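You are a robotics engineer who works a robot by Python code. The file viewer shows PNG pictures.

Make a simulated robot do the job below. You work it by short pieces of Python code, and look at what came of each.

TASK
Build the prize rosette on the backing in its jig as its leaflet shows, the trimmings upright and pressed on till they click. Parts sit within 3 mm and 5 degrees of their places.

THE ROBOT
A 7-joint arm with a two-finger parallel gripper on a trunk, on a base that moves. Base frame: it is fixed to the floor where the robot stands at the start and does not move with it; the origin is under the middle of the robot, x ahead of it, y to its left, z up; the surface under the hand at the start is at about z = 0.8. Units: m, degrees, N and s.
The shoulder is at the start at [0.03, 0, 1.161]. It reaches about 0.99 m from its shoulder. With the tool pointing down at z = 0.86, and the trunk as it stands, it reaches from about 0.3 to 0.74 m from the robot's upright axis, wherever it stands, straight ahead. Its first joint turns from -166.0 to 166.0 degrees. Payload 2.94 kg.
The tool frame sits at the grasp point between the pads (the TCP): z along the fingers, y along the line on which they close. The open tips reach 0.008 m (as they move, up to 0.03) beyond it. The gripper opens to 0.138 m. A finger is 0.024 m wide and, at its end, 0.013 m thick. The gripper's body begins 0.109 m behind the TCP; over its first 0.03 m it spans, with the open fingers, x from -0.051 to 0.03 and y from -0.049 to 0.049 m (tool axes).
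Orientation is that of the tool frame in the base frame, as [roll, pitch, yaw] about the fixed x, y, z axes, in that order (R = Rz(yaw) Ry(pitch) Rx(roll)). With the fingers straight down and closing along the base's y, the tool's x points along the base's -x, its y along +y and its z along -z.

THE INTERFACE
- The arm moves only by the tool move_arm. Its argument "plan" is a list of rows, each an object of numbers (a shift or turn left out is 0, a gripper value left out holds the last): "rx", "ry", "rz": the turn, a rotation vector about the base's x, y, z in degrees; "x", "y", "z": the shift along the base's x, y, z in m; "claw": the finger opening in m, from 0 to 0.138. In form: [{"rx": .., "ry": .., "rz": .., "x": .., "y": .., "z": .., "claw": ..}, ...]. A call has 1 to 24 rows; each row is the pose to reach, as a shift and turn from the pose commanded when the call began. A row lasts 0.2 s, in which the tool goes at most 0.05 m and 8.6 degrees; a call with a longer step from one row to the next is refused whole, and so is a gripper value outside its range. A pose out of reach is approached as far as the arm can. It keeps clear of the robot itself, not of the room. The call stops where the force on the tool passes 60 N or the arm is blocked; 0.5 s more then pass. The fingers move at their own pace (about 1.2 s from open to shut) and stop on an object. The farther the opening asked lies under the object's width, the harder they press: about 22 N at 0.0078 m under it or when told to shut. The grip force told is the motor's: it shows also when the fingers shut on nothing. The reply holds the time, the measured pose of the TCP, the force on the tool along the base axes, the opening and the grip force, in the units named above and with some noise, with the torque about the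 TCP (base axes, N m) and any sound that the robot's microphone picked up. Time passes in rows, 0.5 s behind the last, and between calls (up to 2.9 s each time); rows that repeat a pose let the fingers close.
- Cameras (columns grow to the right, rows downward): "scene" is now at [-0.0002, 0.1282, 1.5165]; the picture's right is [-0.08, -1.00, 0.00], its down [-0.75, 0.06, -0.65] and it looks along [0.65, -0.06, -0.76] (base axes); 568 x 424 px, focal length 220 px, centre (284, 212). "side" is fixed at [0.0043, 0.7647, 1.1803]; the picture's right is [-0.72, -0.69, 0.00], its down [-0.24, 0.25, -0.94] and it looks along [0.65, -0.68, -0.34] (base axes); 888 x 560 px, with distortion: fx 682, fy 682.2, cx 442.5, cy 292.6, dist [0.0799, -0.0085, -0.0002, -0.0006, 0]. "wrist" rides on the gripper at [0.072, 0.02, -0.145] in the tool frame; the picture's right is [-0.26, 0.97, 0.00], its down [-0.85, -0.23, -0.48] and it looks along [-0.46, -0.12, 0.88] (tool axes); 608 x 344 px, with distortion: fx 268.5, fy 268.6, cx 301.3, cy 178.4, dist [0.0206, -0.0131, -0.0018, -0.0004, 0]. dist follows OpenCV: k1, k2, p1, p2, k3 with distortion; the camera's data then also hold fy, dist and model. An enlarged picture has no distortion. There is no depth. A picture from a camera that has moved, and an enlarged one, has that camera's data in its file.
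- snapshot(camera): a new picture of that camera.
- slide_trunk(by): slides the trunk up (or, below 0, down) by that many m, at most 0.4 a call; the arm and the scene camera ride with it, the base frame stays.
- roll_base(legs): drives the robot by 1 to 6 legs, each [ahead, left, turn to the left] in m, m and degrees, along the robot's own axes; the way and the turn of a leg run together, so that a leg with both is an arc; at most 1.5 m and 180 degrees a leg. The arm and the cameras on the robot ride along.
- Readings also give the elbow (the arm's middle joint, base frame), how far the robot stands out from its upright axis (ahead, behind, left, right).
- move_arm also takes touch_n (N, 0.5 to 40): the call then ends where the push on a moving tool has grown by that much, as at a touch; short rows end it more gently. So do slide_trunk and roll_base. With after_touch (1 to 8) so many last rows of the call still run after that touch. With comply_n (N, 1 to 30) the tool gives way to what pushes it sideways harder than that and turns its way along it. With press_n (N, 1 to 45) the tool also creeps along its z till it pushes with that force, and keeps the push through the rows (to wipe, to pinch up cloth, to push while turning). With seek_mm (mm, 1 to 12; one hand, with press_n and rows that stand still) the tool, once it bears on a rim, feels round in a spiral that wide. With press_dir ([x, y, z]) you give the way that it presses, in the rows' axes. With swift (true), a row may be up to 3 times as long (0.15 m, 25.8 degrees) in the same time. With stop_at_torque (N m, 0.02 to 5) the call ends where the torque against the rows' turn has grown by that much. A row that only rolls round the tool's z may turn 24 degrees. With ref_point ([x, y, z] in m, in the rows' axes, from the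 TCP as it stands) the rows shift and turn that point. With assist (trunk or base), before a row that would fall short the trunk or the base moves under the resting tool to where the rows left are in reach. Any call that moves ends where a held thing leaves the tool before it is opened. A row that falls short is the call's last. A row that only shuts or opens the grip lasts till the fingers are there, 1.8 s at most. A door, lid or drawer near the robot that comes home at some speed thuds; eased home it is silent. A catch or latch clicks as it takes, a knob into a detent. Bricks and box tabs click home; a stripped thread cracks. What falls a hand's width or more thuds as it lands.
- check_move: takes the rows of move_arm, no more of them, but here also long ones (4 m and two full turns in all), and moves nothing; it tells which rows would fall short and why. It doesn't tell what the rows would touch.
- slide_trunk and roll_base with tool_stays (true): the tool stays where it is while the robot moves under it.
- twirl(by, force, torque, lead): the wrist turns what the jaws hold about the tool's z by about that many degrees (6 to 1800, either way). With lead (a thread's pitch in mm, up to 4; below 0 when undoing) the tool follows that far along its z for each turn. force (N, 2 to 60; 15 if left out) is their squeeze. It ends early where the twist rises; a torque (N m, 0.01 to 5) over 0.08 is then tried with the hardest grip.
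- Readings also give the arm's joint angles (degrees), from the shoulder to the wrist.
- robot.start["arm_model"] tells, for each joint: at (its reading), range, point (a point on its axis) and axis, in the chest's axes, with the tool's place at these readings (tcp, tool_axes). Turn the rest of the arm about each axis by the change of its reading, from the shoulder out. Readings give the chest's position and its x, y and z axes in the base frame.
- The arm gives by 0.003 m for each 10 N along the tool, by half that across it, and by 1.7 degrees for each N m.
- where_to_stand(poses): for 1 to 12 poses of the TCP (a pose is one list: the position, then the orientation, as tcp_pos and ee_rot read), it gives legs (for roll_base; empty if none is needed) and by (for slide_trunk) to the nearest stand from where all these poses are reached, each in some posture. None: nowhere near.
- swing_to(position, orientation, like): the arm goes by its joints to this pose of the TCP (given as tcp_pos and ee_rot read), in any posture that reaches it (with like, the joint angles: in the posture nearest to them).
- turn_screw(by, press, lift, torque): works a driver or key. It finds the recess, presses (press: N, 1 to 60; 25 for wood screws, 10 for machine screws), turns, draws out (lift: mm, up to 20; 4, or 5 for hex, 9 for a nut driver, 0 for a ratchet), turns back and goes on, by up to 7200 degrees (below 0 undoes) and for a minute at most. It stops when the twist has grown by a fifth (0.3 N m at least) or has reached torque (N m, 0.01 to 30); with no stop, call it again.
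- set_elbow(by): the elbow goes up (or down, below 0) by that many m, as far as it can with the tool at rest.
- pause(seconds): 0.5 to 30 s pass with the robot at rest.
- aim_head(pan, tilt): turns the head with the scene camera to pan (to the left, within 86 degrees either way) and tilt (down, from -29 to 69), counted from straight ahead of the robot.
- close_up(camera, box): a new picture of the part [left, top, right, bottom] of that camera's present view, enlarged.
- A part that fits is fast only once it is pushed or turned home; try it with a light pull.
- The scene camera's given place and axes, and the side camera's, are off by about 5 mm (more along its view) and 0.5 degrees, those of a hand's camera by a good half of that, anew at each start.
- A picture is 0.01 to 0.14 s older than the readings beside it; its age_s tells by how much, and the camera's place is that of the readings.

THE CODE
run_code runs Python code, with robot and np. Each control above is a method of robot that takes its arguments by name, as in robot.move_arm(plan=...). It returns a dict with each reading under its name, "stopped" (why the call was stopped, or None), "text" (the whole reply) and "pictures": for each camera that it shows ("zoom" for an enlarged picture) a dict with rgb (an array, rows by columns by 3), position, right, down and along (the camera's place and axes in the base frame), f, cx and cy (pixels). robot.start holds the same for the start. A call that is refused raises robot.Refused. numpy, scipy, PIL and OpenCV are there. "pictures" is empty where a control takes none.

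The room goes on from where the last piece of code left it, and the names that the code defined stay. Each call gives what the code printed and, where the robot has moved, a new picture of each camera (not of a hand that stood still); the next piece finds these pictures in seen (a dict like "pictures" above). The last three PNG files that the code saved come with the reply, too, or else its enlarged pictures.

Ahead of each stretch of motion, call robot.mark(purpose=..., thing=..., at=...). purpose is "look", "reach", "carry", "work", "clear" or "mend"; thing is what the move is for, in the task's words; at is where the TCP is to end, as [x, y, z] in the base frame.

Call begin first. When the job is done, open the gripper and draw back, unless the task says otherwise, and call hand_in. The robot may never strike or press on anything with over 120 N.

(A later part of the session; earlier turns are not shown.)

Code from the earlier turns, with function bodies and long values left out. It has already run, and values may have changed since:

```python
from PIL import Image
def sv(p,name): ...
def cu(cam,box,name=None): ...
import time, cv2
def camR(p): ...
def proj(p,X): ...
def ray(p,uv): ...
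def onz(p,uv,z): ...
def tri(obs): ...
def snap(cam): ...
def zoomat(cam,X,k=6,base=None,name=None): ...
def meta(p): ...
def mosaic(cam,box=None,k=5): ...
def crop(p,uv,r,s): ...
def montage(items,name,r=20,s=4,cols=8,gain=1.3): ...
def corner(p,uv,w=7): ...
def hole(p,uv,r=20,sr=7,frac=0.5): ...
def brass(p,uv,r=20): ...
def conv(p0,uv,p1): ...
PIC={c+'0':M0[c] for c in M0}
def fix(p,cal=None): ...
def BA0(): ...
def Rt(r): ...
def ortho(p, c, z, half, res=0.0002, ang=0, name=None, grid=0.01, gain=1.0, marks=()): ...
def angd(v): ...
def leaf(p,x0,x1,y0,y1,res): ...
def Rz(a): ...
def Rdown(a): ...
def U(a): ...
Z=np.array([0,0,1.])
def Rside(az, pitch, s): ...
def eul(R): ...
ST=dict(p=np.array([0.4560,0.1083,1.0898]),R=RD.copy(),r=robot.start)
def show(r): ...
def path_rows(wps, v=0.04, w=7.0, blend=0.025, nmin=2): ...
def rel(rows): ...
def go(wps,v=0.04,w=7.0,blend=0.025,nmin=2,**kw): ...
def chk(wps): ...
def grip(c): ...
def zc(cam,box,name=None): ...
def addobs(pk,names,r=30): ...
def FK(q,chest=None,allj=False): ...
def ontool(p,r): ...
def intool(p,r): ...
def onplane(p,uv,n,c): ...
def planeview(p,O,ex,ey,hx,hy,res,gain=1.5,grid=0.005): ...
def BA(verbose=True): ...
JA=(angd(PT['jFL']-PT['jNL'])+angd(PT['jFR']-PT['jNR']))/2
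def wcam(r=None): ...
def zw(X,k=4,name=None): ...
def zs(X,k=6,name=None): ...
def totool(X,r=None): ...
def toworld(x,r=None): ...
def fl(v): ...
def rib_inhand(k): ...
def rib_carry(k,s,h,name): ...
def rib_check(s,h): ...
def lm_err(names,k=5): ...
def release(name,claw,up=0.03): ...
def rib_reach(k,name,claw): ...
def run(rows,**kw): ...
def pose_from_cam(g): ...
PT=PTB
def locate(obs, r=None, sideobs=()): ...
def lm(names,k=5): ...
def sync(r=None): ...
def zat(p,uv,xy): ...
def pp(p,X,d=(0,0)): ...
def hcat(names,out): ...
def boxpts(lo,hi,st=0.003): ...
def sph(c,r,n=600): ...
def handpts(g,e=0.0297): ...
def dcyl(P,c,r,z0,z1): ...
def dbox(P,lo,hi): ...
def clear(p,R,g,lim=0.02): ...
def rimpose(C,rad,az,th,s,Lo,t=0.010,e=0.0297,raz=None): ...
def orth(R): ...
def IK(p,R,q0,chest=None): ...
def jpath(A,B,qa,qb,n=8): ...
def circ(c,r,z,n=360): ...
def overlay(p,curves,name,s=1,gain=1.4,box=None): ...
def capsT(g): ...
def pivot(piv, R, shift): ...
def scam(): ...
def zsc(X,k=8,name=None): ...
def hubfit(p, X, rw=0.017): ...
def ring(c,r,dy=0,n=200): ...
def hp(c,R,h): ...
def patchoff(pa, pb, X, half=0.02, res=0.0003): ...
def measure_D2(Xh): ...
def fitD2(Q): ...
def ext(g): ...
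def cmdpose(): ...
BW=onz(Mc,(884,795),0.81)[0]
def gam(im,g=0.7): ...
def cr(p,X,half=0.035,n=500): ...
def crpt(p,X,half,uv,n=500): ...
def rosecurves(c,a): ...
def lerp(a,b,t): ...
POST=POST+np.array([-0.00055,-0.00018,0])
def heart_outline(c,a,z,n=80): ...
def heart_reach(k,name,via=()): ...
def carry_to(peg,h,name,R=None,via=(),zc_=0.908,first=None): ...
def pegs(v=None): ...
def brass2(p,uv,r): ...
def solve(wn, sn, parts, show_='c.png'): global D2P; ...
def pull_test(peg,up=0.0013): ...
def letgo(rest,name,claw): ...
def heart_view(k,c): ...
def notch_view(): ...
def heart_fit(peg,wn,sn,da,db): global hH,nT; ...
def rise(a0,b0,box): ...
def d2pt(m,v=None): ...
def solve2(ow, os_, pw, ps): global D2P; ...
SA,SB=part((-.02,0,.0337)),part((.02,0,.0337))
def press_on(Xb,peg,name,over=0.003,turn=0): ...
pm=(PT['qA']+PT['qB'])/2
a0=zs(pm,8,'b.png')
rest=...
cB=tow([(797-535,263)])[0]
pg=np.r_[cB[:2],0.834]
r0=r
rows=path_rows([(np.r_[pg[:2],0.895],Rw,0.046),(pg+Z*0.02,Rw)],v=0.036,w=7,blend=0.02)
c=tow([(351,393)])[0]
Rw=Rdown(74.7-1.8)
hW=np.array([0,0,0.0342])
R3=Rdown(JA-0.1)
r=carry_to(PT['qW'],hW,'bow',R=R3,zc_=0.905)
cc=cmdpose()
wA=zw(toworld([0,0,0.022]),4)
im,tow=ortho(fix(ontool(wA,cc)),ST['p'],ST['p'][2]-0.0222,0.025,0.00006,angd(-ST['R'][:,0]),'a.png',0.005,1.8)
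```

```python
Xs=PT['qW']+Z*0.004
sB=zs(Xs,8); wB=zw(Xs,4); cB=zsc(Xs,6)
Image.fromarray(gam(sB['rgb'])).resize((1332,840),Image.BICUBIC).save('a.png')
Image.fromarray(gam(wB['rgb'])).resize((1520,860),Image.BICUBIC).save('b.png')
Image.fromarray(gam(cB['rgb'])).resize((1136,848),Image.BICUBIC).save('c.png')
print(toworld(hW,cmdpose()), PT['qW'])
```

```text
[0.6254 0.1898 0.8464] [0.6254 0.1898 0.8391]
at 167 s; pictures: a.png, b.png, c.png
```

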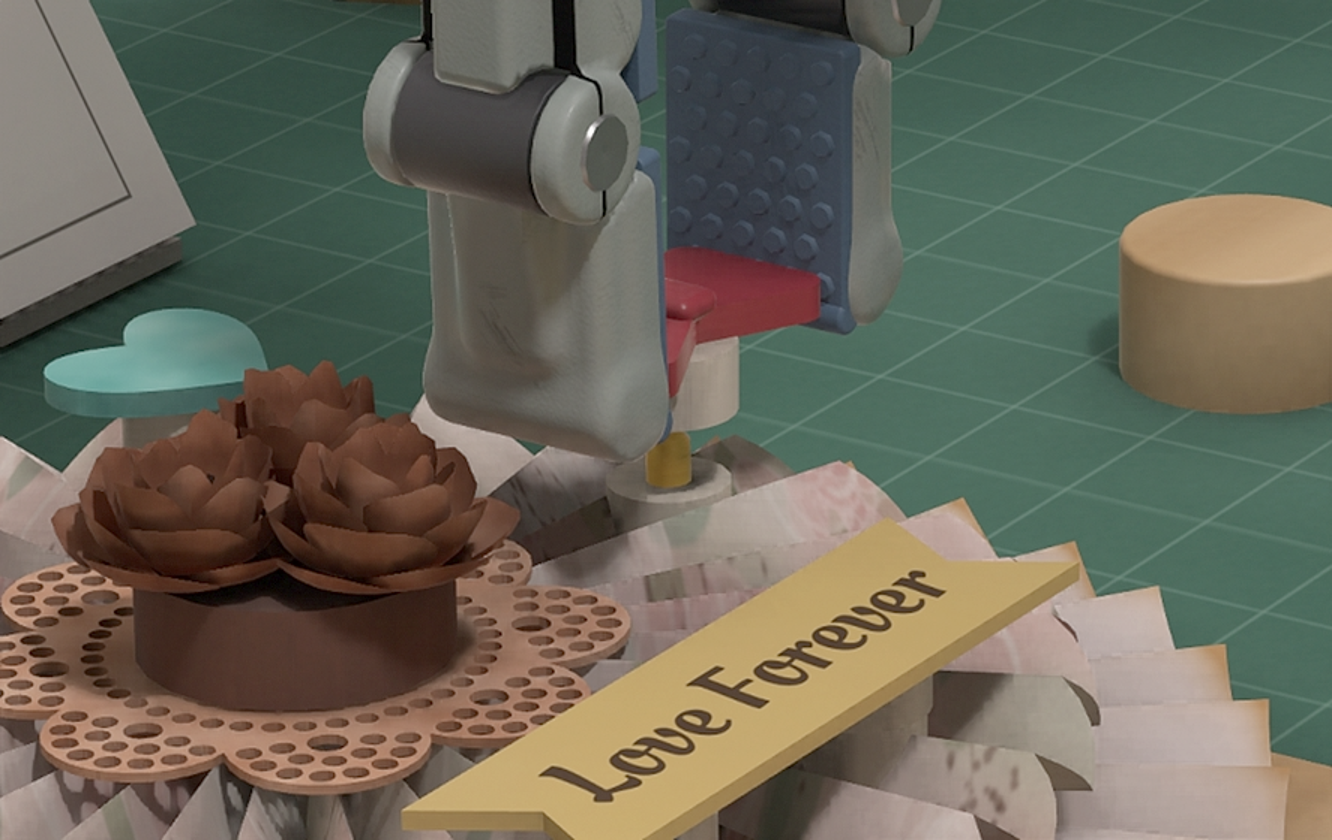

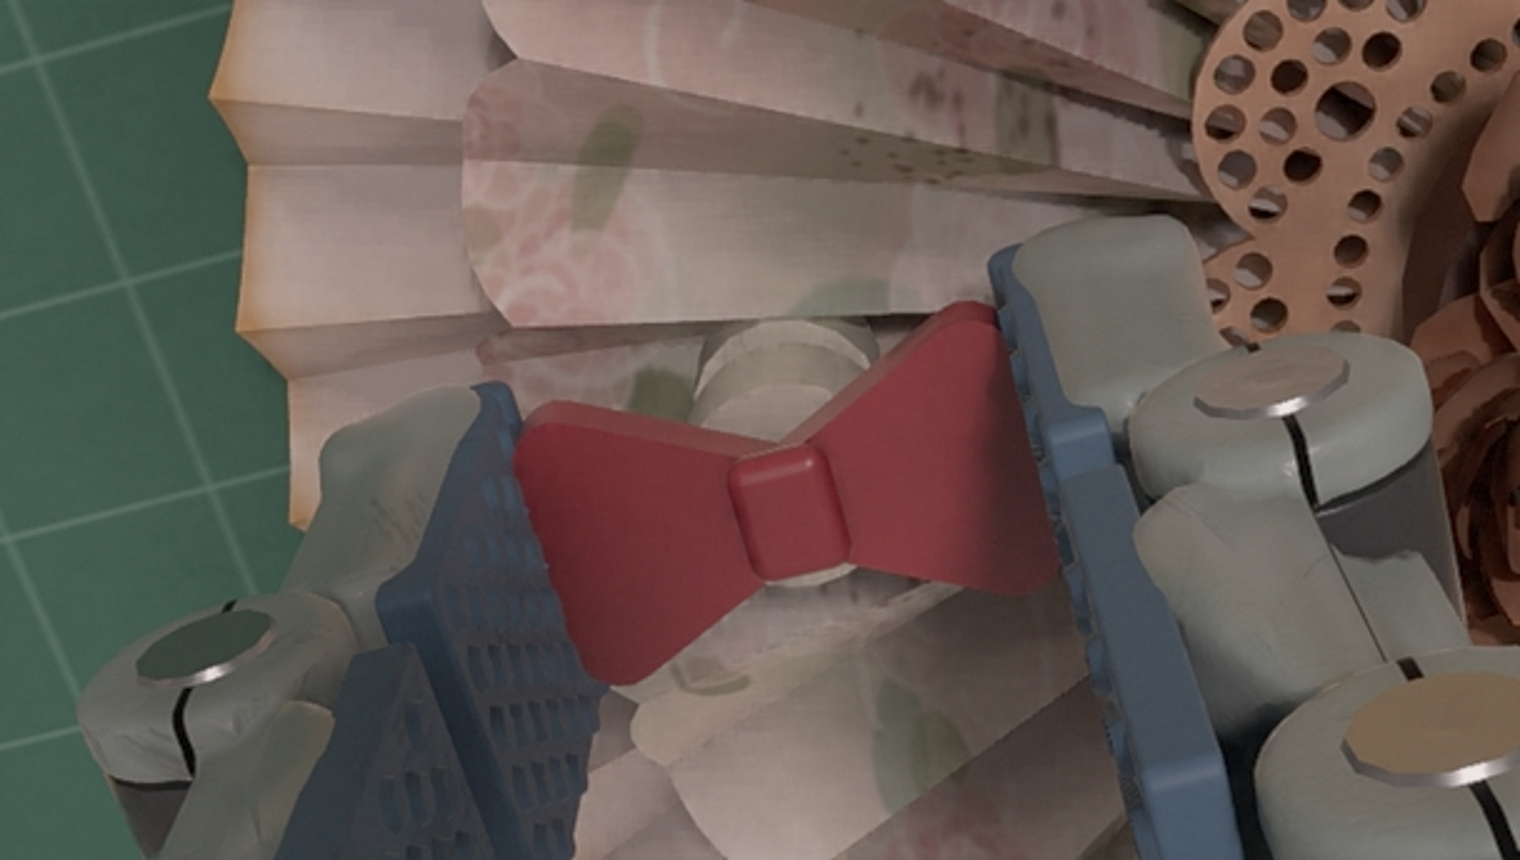

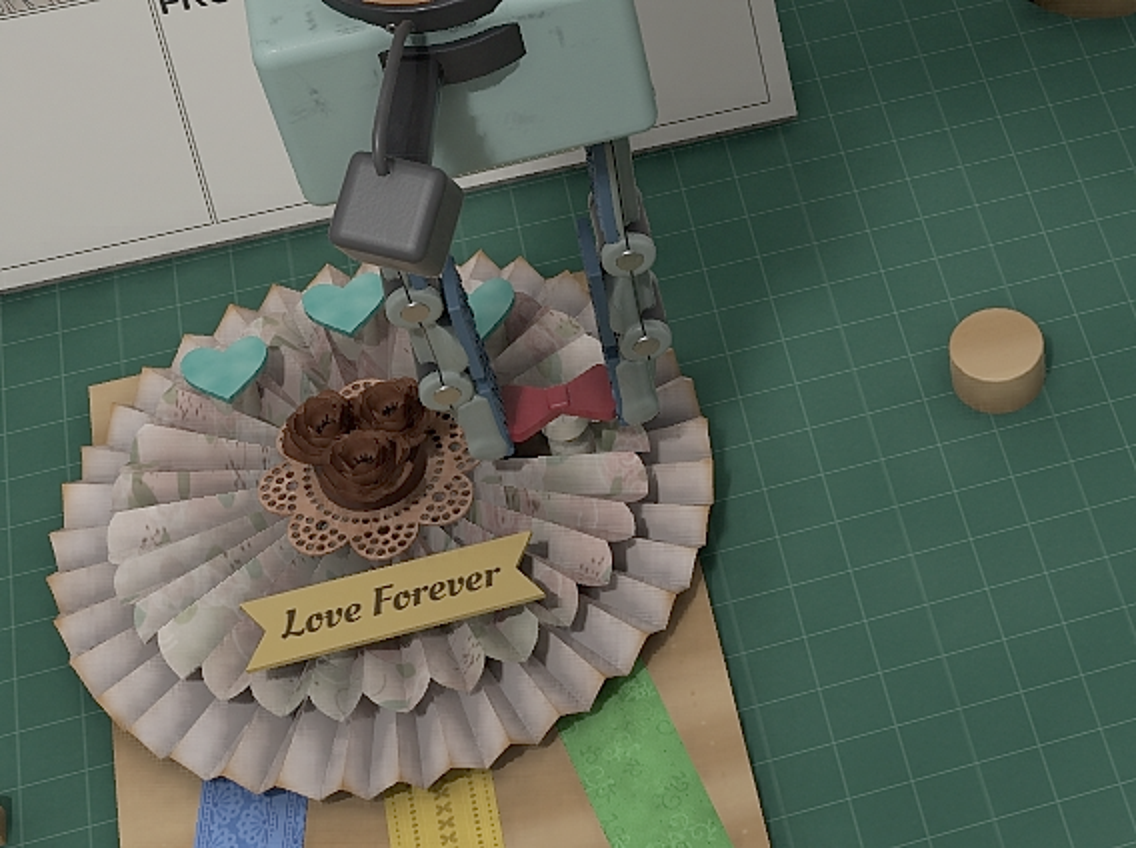

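```python
cc=cmdpose();Xb=toworld(hW,cc)
wB2=ontool(zw(Xs,6),cc)
cur=[circ(PT['qW'],0.007,0.836),circ(Xb,0.0075,Xb[2]),circ(Xb,0.0075,Xb[2]+0.008)]
overlay(wB2,cur,'a.png',s=4,gain=1.5,box=(800,350,1700,1050))
overlay(sB,cur+[circ(PT['qW'],0.0025,0.842)],'b.png',s=4,gain=1.5,box=(1400,800,2200,1450))
overlay(wB2,[],'c.png',s=4,gain=1.5,box=(800,350,1700,1050))
```

```text
at 167 s; pictures: a.png, b.png, c.png
```

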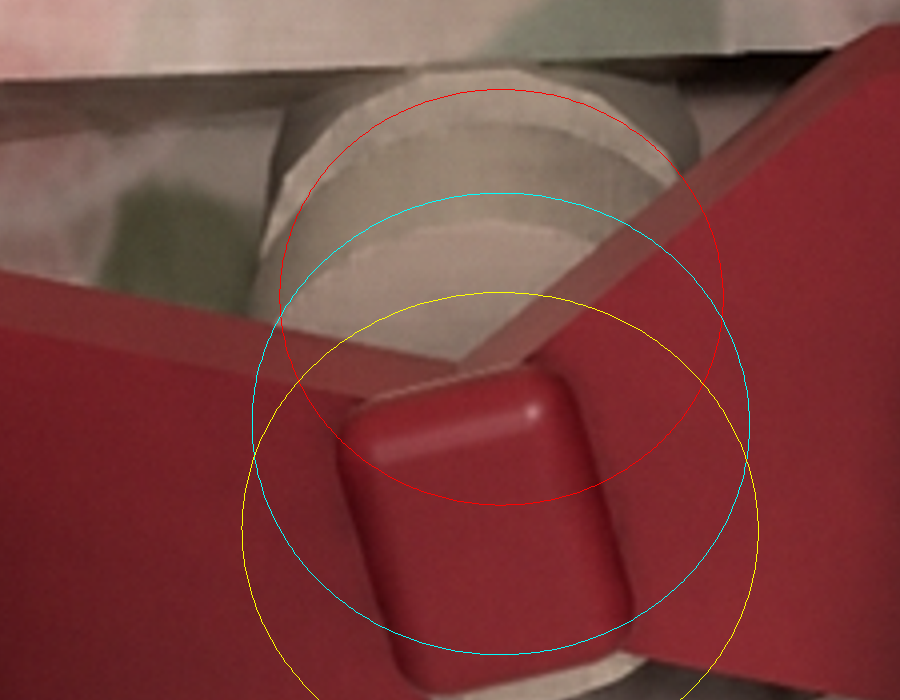

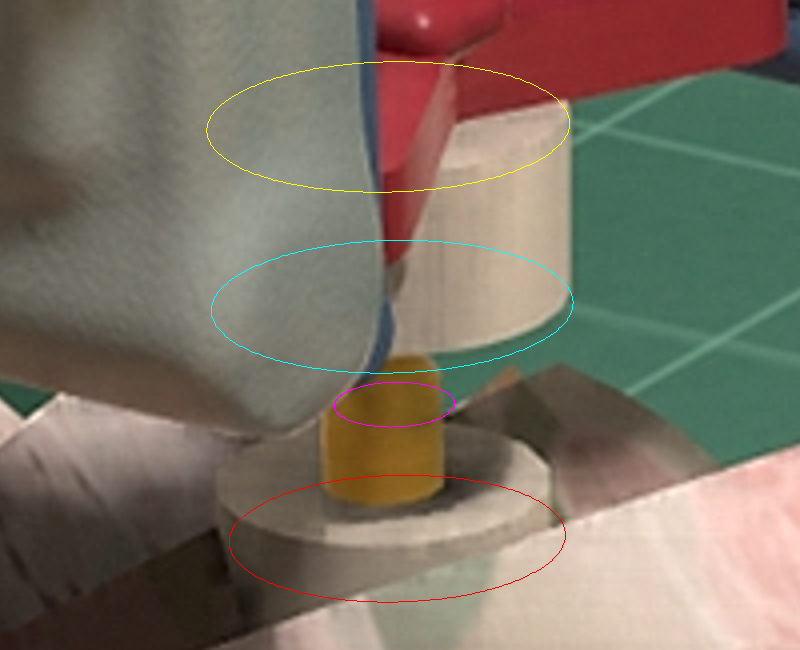

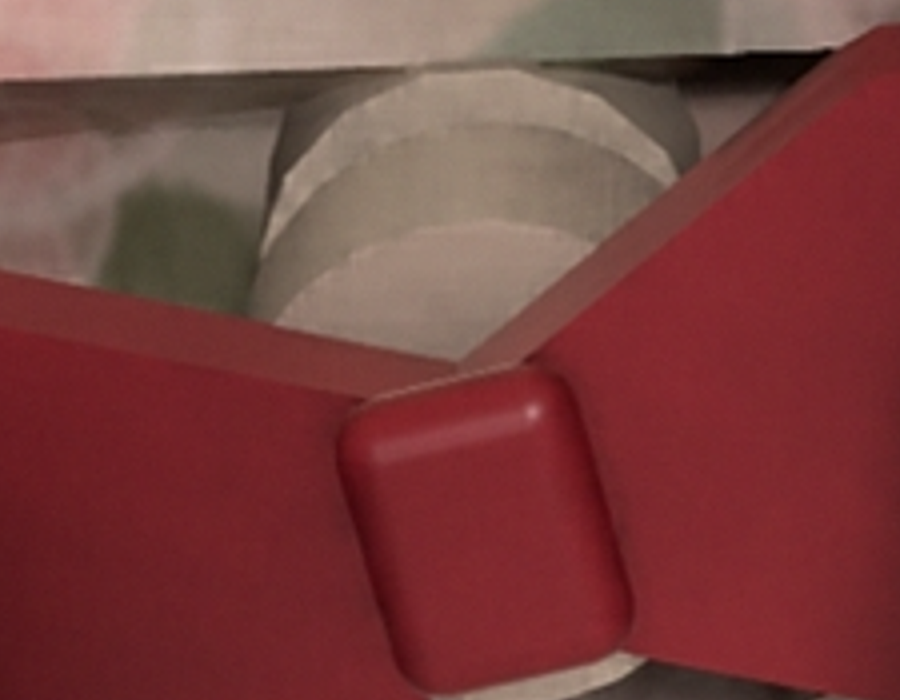

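```python
Xb=np.r_[PT['qW'][:2]+[-0.00115,0.0004],0.8453]
seat=press_on(Xb,PT['qW'],'bow',over=0.0035,turn=0.7)
print(ST['r']['text'])
a=zs(PT['qW'],8);Image.fromarray(gam(a['rgb'])).resize((1332,840),Image.BICUBIC).save('a.png')
w=zw(PT['qW'],3);Image.fromarray(gam(w['rgb'])).resize((1216,688),Image.BICUBIC).save('b.png')
```

```text
t 168.7 stopped None tcp [0.6261, 0.1904, 0.8697] rot [-179.8, -0.2, -166.5] F [-0.5, -1.2, 6.5] T [-0.06, 0.02, 0.03] gap 0.0343 gf 19.2 q [-15.6, 49.8, 19.0, 89.0, -21.0, 45.0, 30.0]
  > joints allow a turn about the tool's z of: [190.0, -230.0]
  > heard: snap
  err mm [-0.4493  0.9976  1.9   ] deg [-0.2407  0.1486  0.3739]
time: 168.7
tcp_pos: [0.6261, 0.1904, 0.8697]
ee_rot: [-179.8, -0.2, -166.5]
force: [-0.5, -1.2, 6.5]
torque: [-0.06, 0.02, 0.03]
finger_gap: 0.0343
gripper_force: 19.2
joint angles: [-15.6, 49.8, 19.0, 89.0, -21.0, 45.0, 30.0]
elbow: [0.4221, 0.0161, 1.3711]
joints allow a turn about the tool's z of: [190.0, -230.0]
trunk travel left (down, up): [-0.381, 0.073]
robot x, y, heading: [0.1108, -0.0741, -0.2]
stands out: [0.569, 0.283, 0.319, 0.283]
chest position: [0.1096, -0.0743, 1.161]
chest axes: [[1.0, 0.0, 0.0007], [0.0, 1.0, 0.0003], [-0.0007, -0.0003, 1.0]]
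head pan, tilt: [-4.8, 49.2]
heard: snap
at 169 s; pictures: scene, wrist, side, a.png, b.png
```

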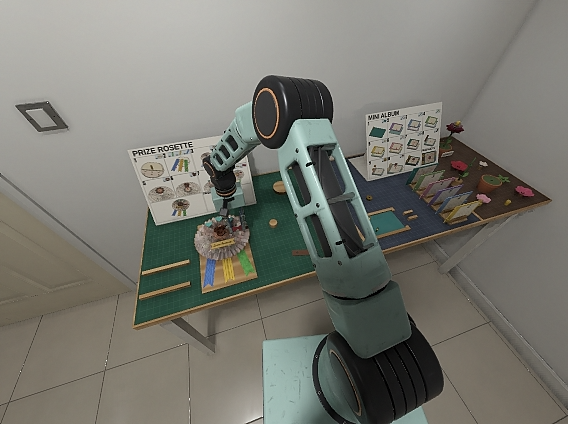

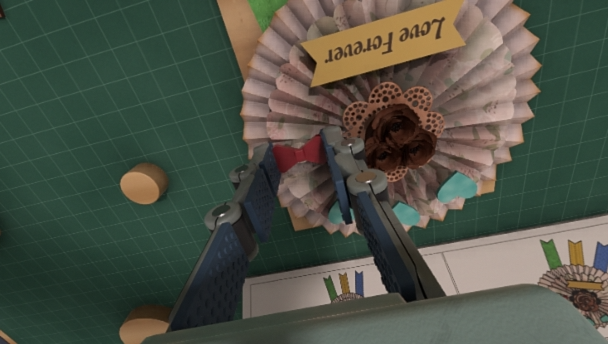

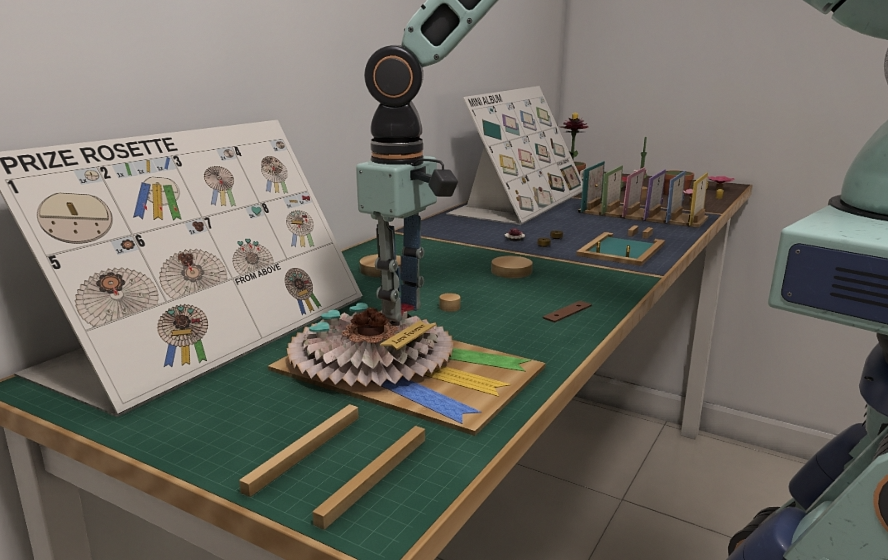

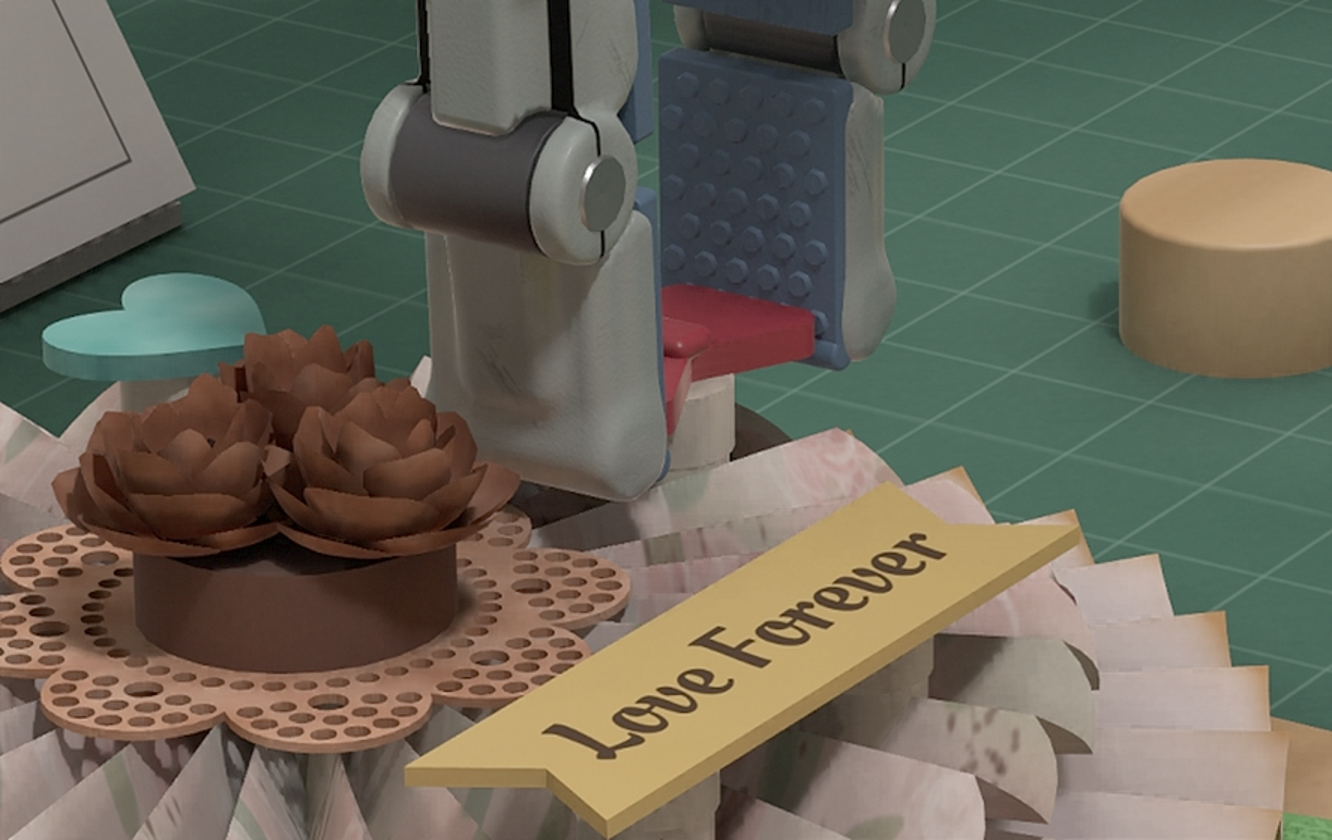

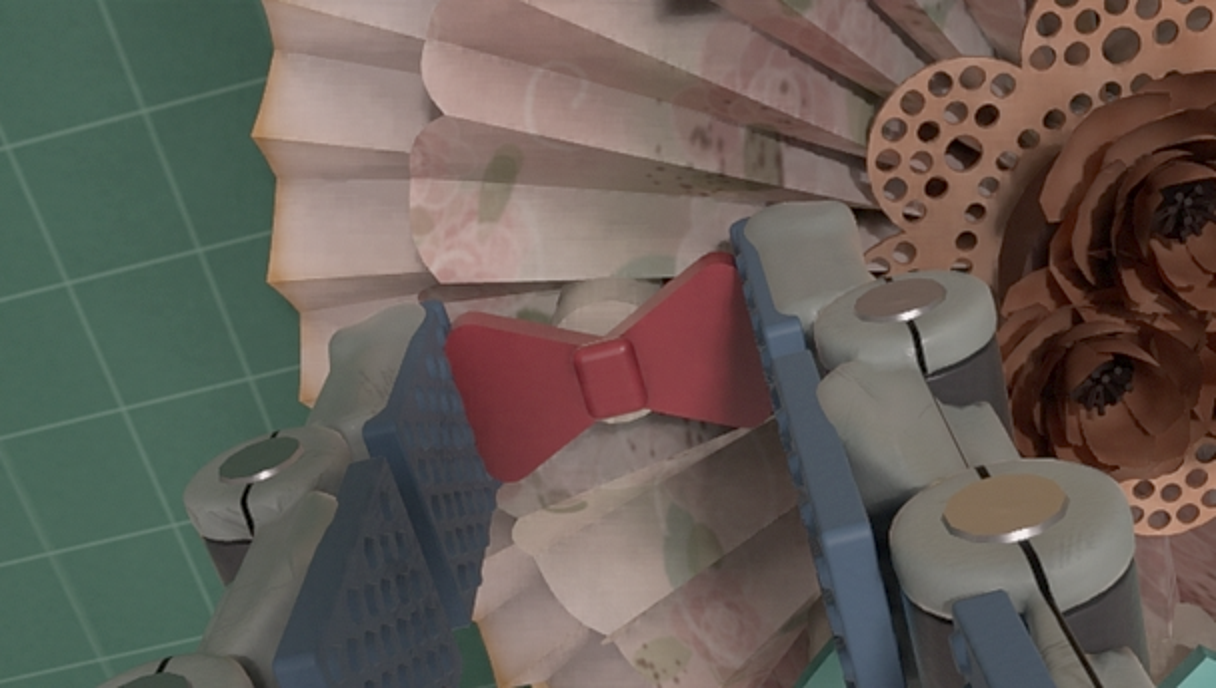

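```python
robot.mark(purpose='work',thing='bow',at=fl(ST['p']+Z*0.004))
a0=zs(PT['qW'],8)
rest=pull_test(PT['qW'],0.0018)
b0=zs(PT['qW'],8)
print('finger',rise(a0,b0,(440,40,590,180)),'bow',rise(a0,b0,(445,185,545,260)),'disc',rise(a0,b0,(480,285,600,340)),'banner',rise(a0,b0,(350,350,640,520)),'heart',rise(a0,b0,(20,175,160,250)))
```

```text
t 169.6 stopped None tcp [0.626, 0.1904, 0.8714] rot [-179.8, -0.3, -166.5] F [0.2, 0.0, -1.9] T [-0.06, 0.01, 0.0] gap 0.0343 gf 19.0 q [-15.7, 49.6, 19.0, 89.0, -20.9, 45.2, 30.0]
  > joints allow a turn about the tool's z of: [190.0, -230.0]
  err mm [-0.5493  0.9976 -0.345 ] deg [-0.2637  0.2459  0.3741]
finger 2.46 bow 1.52 disc 2.16 banner 2.13 heart 1.15
at 170 s; pictures: scene, wrist, side, a.png
```

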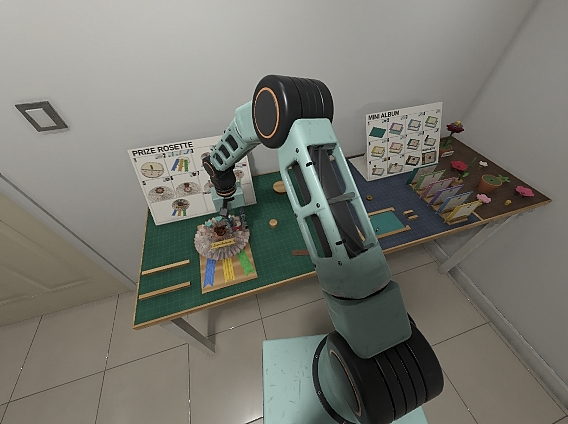

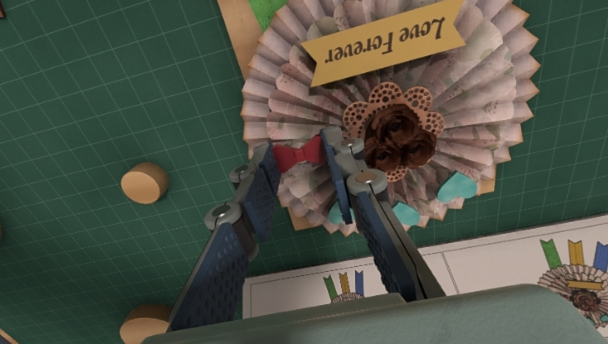

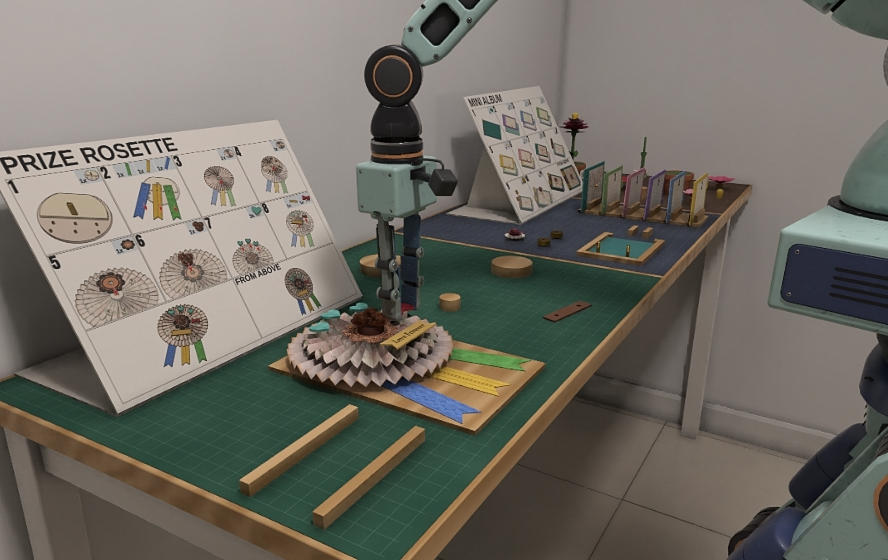

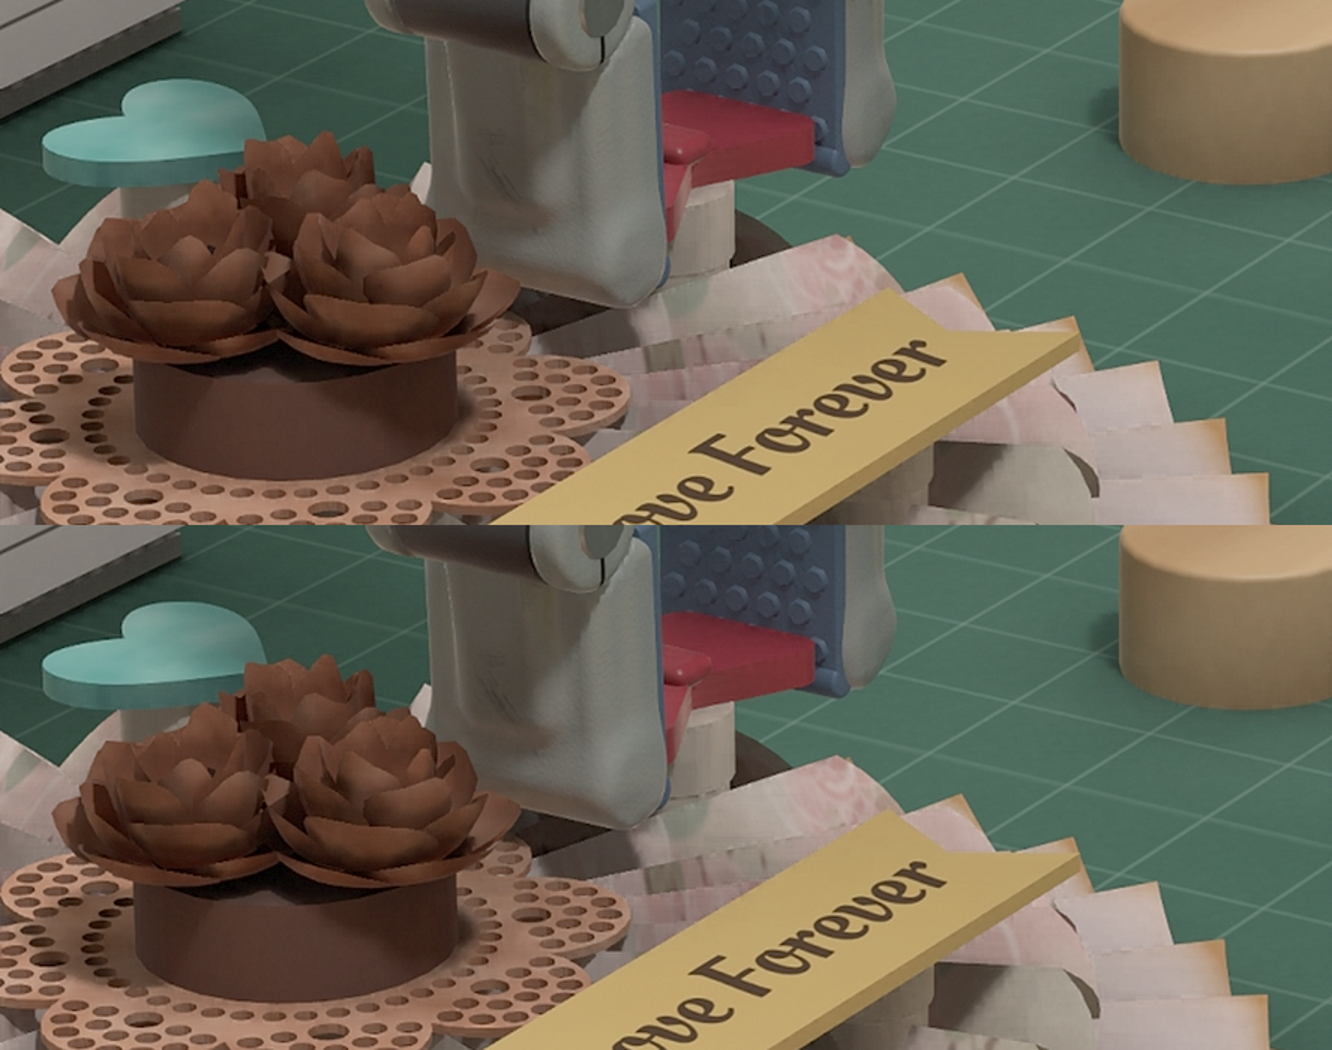

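```python
letgo(rest+Z*0.0006,'bow',0.040)
end=np.array([0.595,0.115,1.0])
robot.mark(purpose='clear',thing='prize rosette',at=fl(end))
rows=path_rows([(ST['p']+Z*0.06,ST['R']),(end,ST['R'])],0.03,7.0,0.02,2)
for x in rows: print(x[0],x[2])
```

```text
t 170.5 stopped None tcp [0.6267, 0.1908, 0.8703] rot [-179.8, -0.3, -166.5] F [0.1, 0.2, -0.5] T [-0.01, 0.01, -0.01] gap 0.0394 gf 0.1 q [-15.7, 49.8, 19.0, 88.8, -20.9, 45.2, 29.9]
  > joints allow a turn about the tool's z of: [190.0, -230.0]
  err mm [ 0.1507  1.3976 -0.245 ] deg [-0.2637  0.2459  0.3741]
[0.6265 0.1894 0.88  ] None
[0.6265 0.1894 0.9013] None
[0.6249 0.1855 0.9288] None
[0.6177 0.1686 0.95  ] None
[0.609  0.148  0.9692] None
[0.6014 0.1301 0.9859] None
[0.5967 0.1191 0.9962] None
[0.595 0.115 1.   ] None
at 171 s; pictures: scene, wrist, side
```

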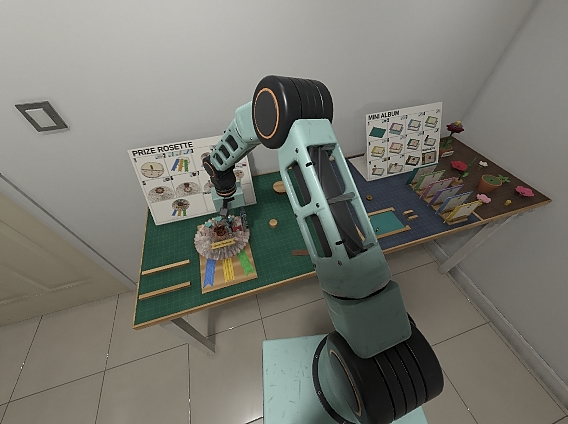

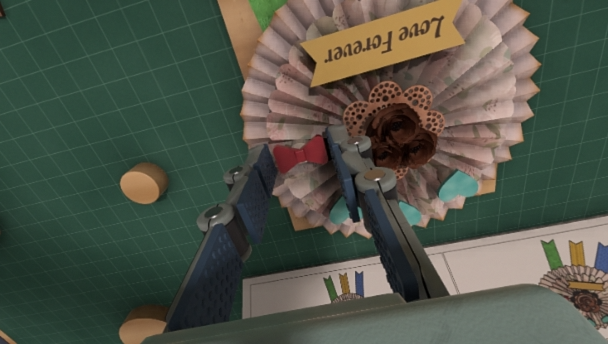

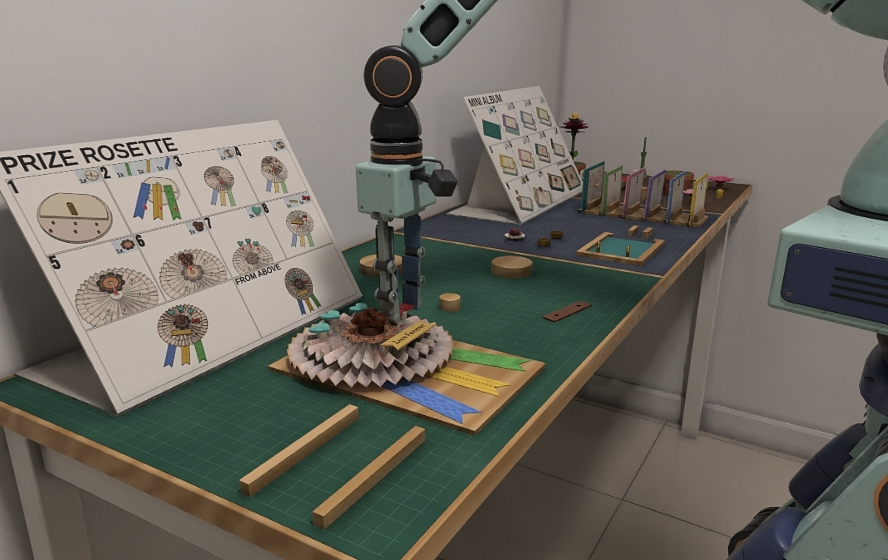

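```python
rows=[(p,R,(0.09 if i>=3 else None)) for i,(p,R,_) in enumerate(rows)]
run(rows)
C=np.r_[POST[:2],0.846]
wF=zw(C-U(JA)*0.0,1.4); sF=zs(C,3.6); cF=zsc(C-U(JA)*0.04,5)
ortho(wF,C,0.847,0.115,0.00022,JA,'a.png',0.01,1.3)
Image.fromarray(gam(sF['rgb'])).resize((1332,840),Image.BICUBIC).save('b.png')
Image.fromarray(gam(cF['rgb'])).resize((1136,848),Image.BICUBIC).save('c.png')
```

```text
t 172.6 stopped None tcp [0.595, 0.1146, 1.0013] rot [-179.7, 0.4, -166.6] F [1.1, -0.1, 0.1] T [-0.01, 0.01, -0.02] gap 0.0899 gf 0.1 q [-3.5, 29.5, 24.9, 101.1, -15.5, 52.5, 21.7]
  > joints allow a turn about the tool's z of: [210.0, -230.0]
  err mm [ 0.  -0.4  1.3] deg [-0.2002 -0.4582  0.2725]
at 173 s; pictures: scene, wrist, side, a.png, b.png, c.png
```

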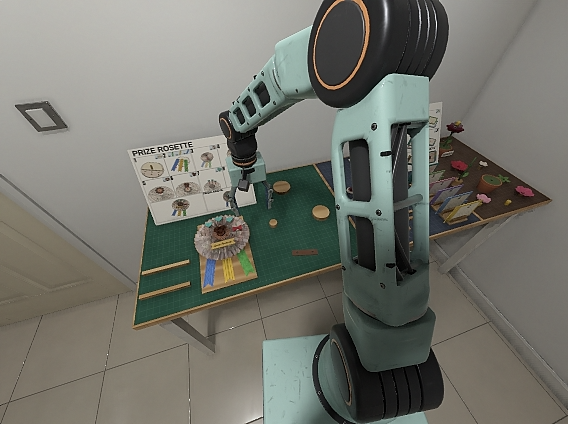

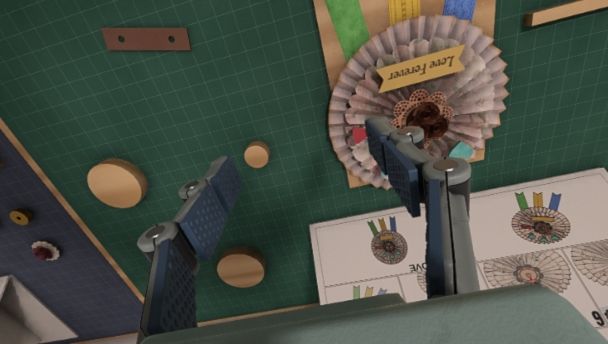

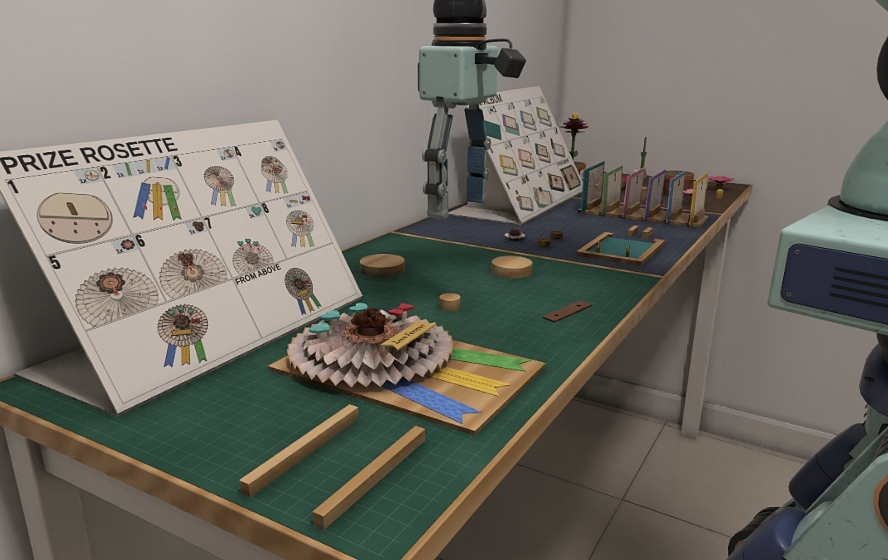

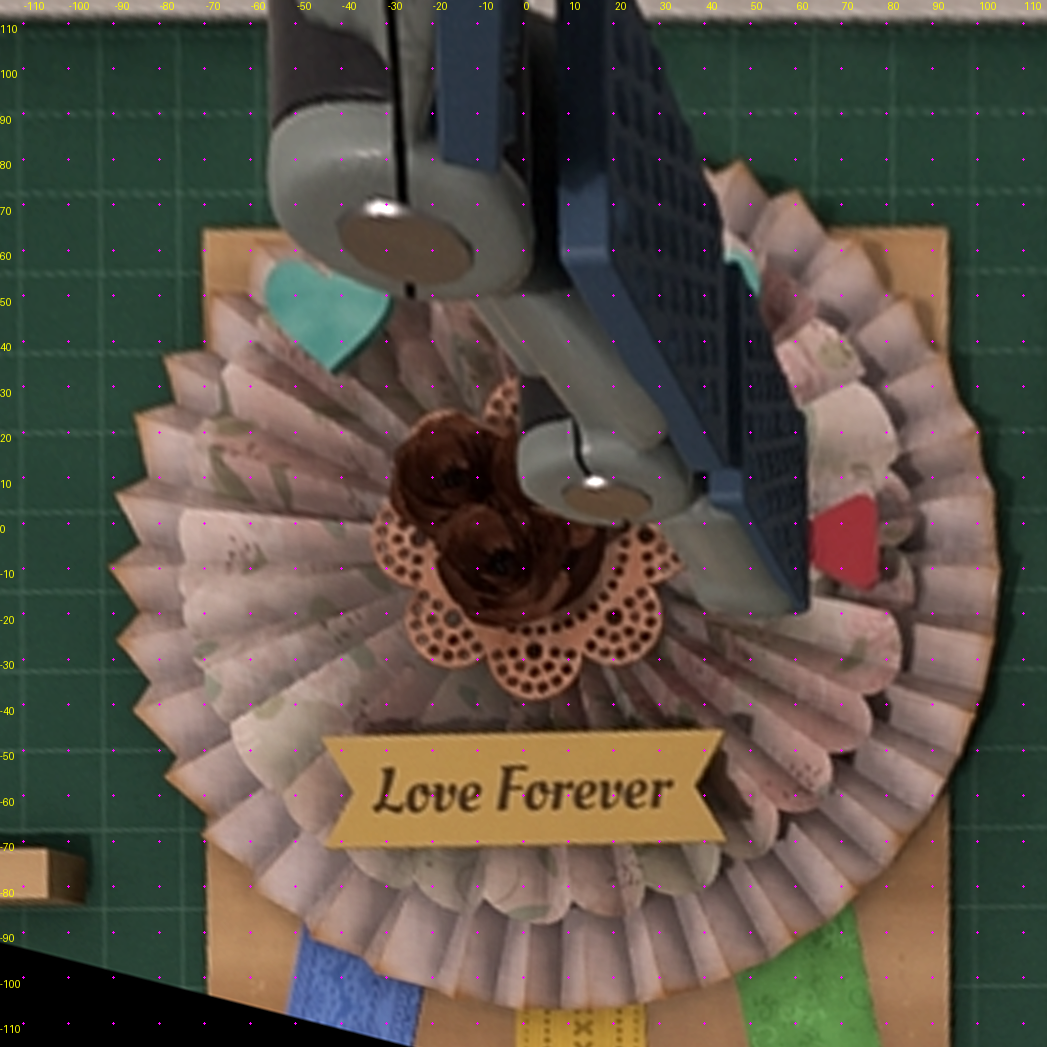

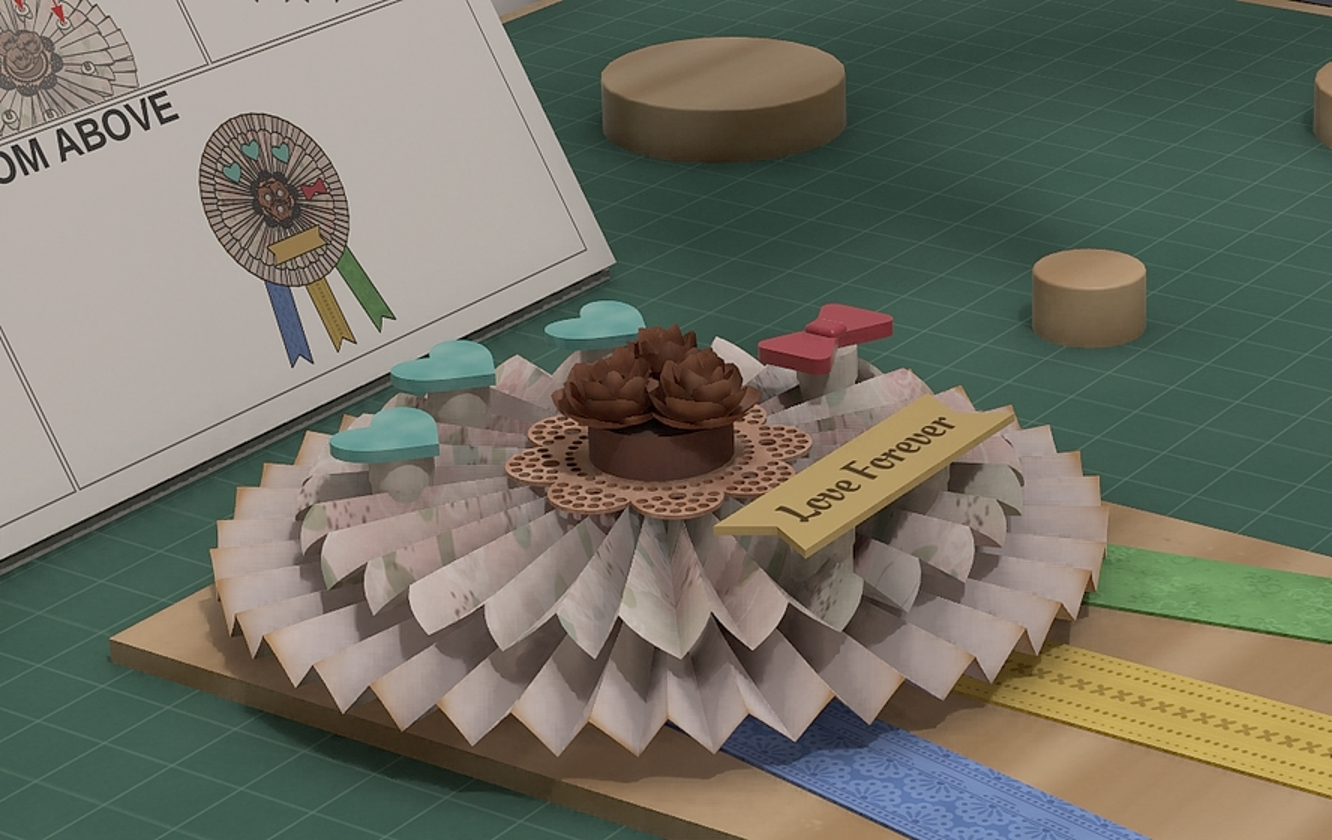

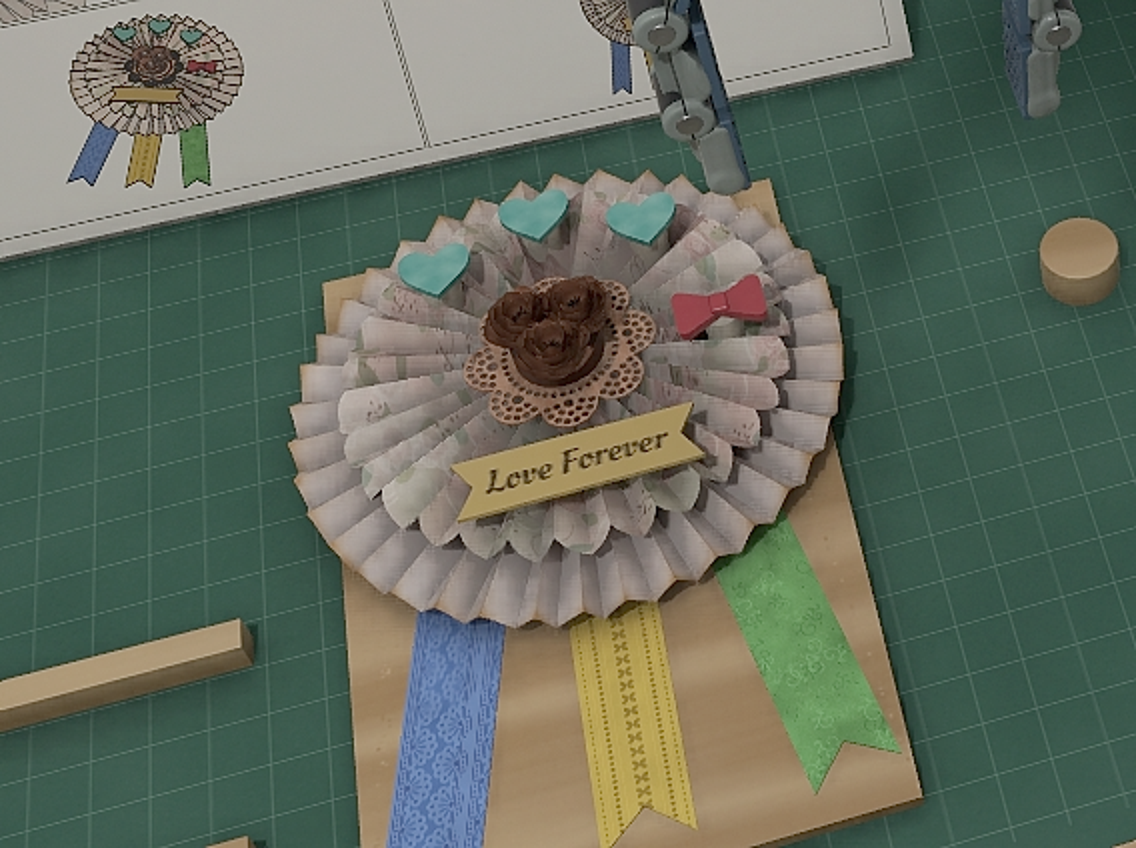

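```python
cF=zsc(C,6.5)
im,tow=ortho(cF,C,0.847,0.11,0.0002,JA,'a.png',0.01,1.3)
hsv=cv2.cvtColor(im,cv2.COLOR_RGB2HSV).astype(int)
from scipy import ndimage as ndi
def sym(mask):
    ys,xs=np.nonzero(mask);cx,cy=xs.mean(),ys.mean();best=[]
    for a in np.arange(-15,15.01,0.25):
        M=cv2.getRotationMatrix2D((cx,cy),-a,1);M[:,2]+=[300-cx,300-cy]
        m=cv2.warpAffine(mask.astype(np.float32),M,(601,601));best.append((np.abs(m-m[:,::-1]).sum(),a))
    return round((cx-550)*.2,1),round(-(cy-550)*.2,1),min(best)[1]
for nm,m in (('heart',(hsv[...,0]>76)&(hsv[...,0]<98)&(hsv[...,2]>100)&(hsv[...,1]>60)),('bow',((hsv[...,0]>170)|(hsv[...,0]<2))&(hsv[...,1]>130)&(hsv[...,2]>95)),('banner',(hsv[...,0]>17)&(hsv[...,0]<30)&(hsv[...,1]>100)&(hsv[...,2]>110))):
    L,n=ndi.label(ndi.binary_fill_holes(ndi.binary_closing(ndi.binary_opening(m,iterations=2),iterations=4)))
    for i in range(1,n+1):
        if (L==i).sum()>5000: print(nm,(L==i).sum(),sym(L==i))
z1=robot.close_up(camera='side',box=[0,110,380,420])['pictures']['zoom']
Image.fromarray(gam(z1['rgb'])).resize((int(z1['rgb'].shape[1]*1.7),int(z1['rgb'].shape[0]*1.7)),Image.BICUBIC).save('b.png')
z2=robot.close_up(camera='wrist',box=[335,208,445,272])['pictures']['zoom']
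Image.fromarray(gam(z2['rgb'][::-1,::-1].copy())).resize((1216,688),Image.BICUBIC).save('c.png')
```

```text
heart 10297 (np.float64(-0.3), np.float64(58.6), np.float64(1.0))
heart 10347 (np.float64(40.0), np.float64(44.1), np.float64(2.0))
heart 10408 (np.float64(-40.1), np.float64(42.5), np.float64(1.0))
bow 11731 (np.float64(61.7), np.float64(-7.3), np.float64(1.0))
banner 48537 (np.float64(1.7), np.float64(-61.7), np.float64(1.0))
at 173 s; pictures: a.png, b.png, c.png
```

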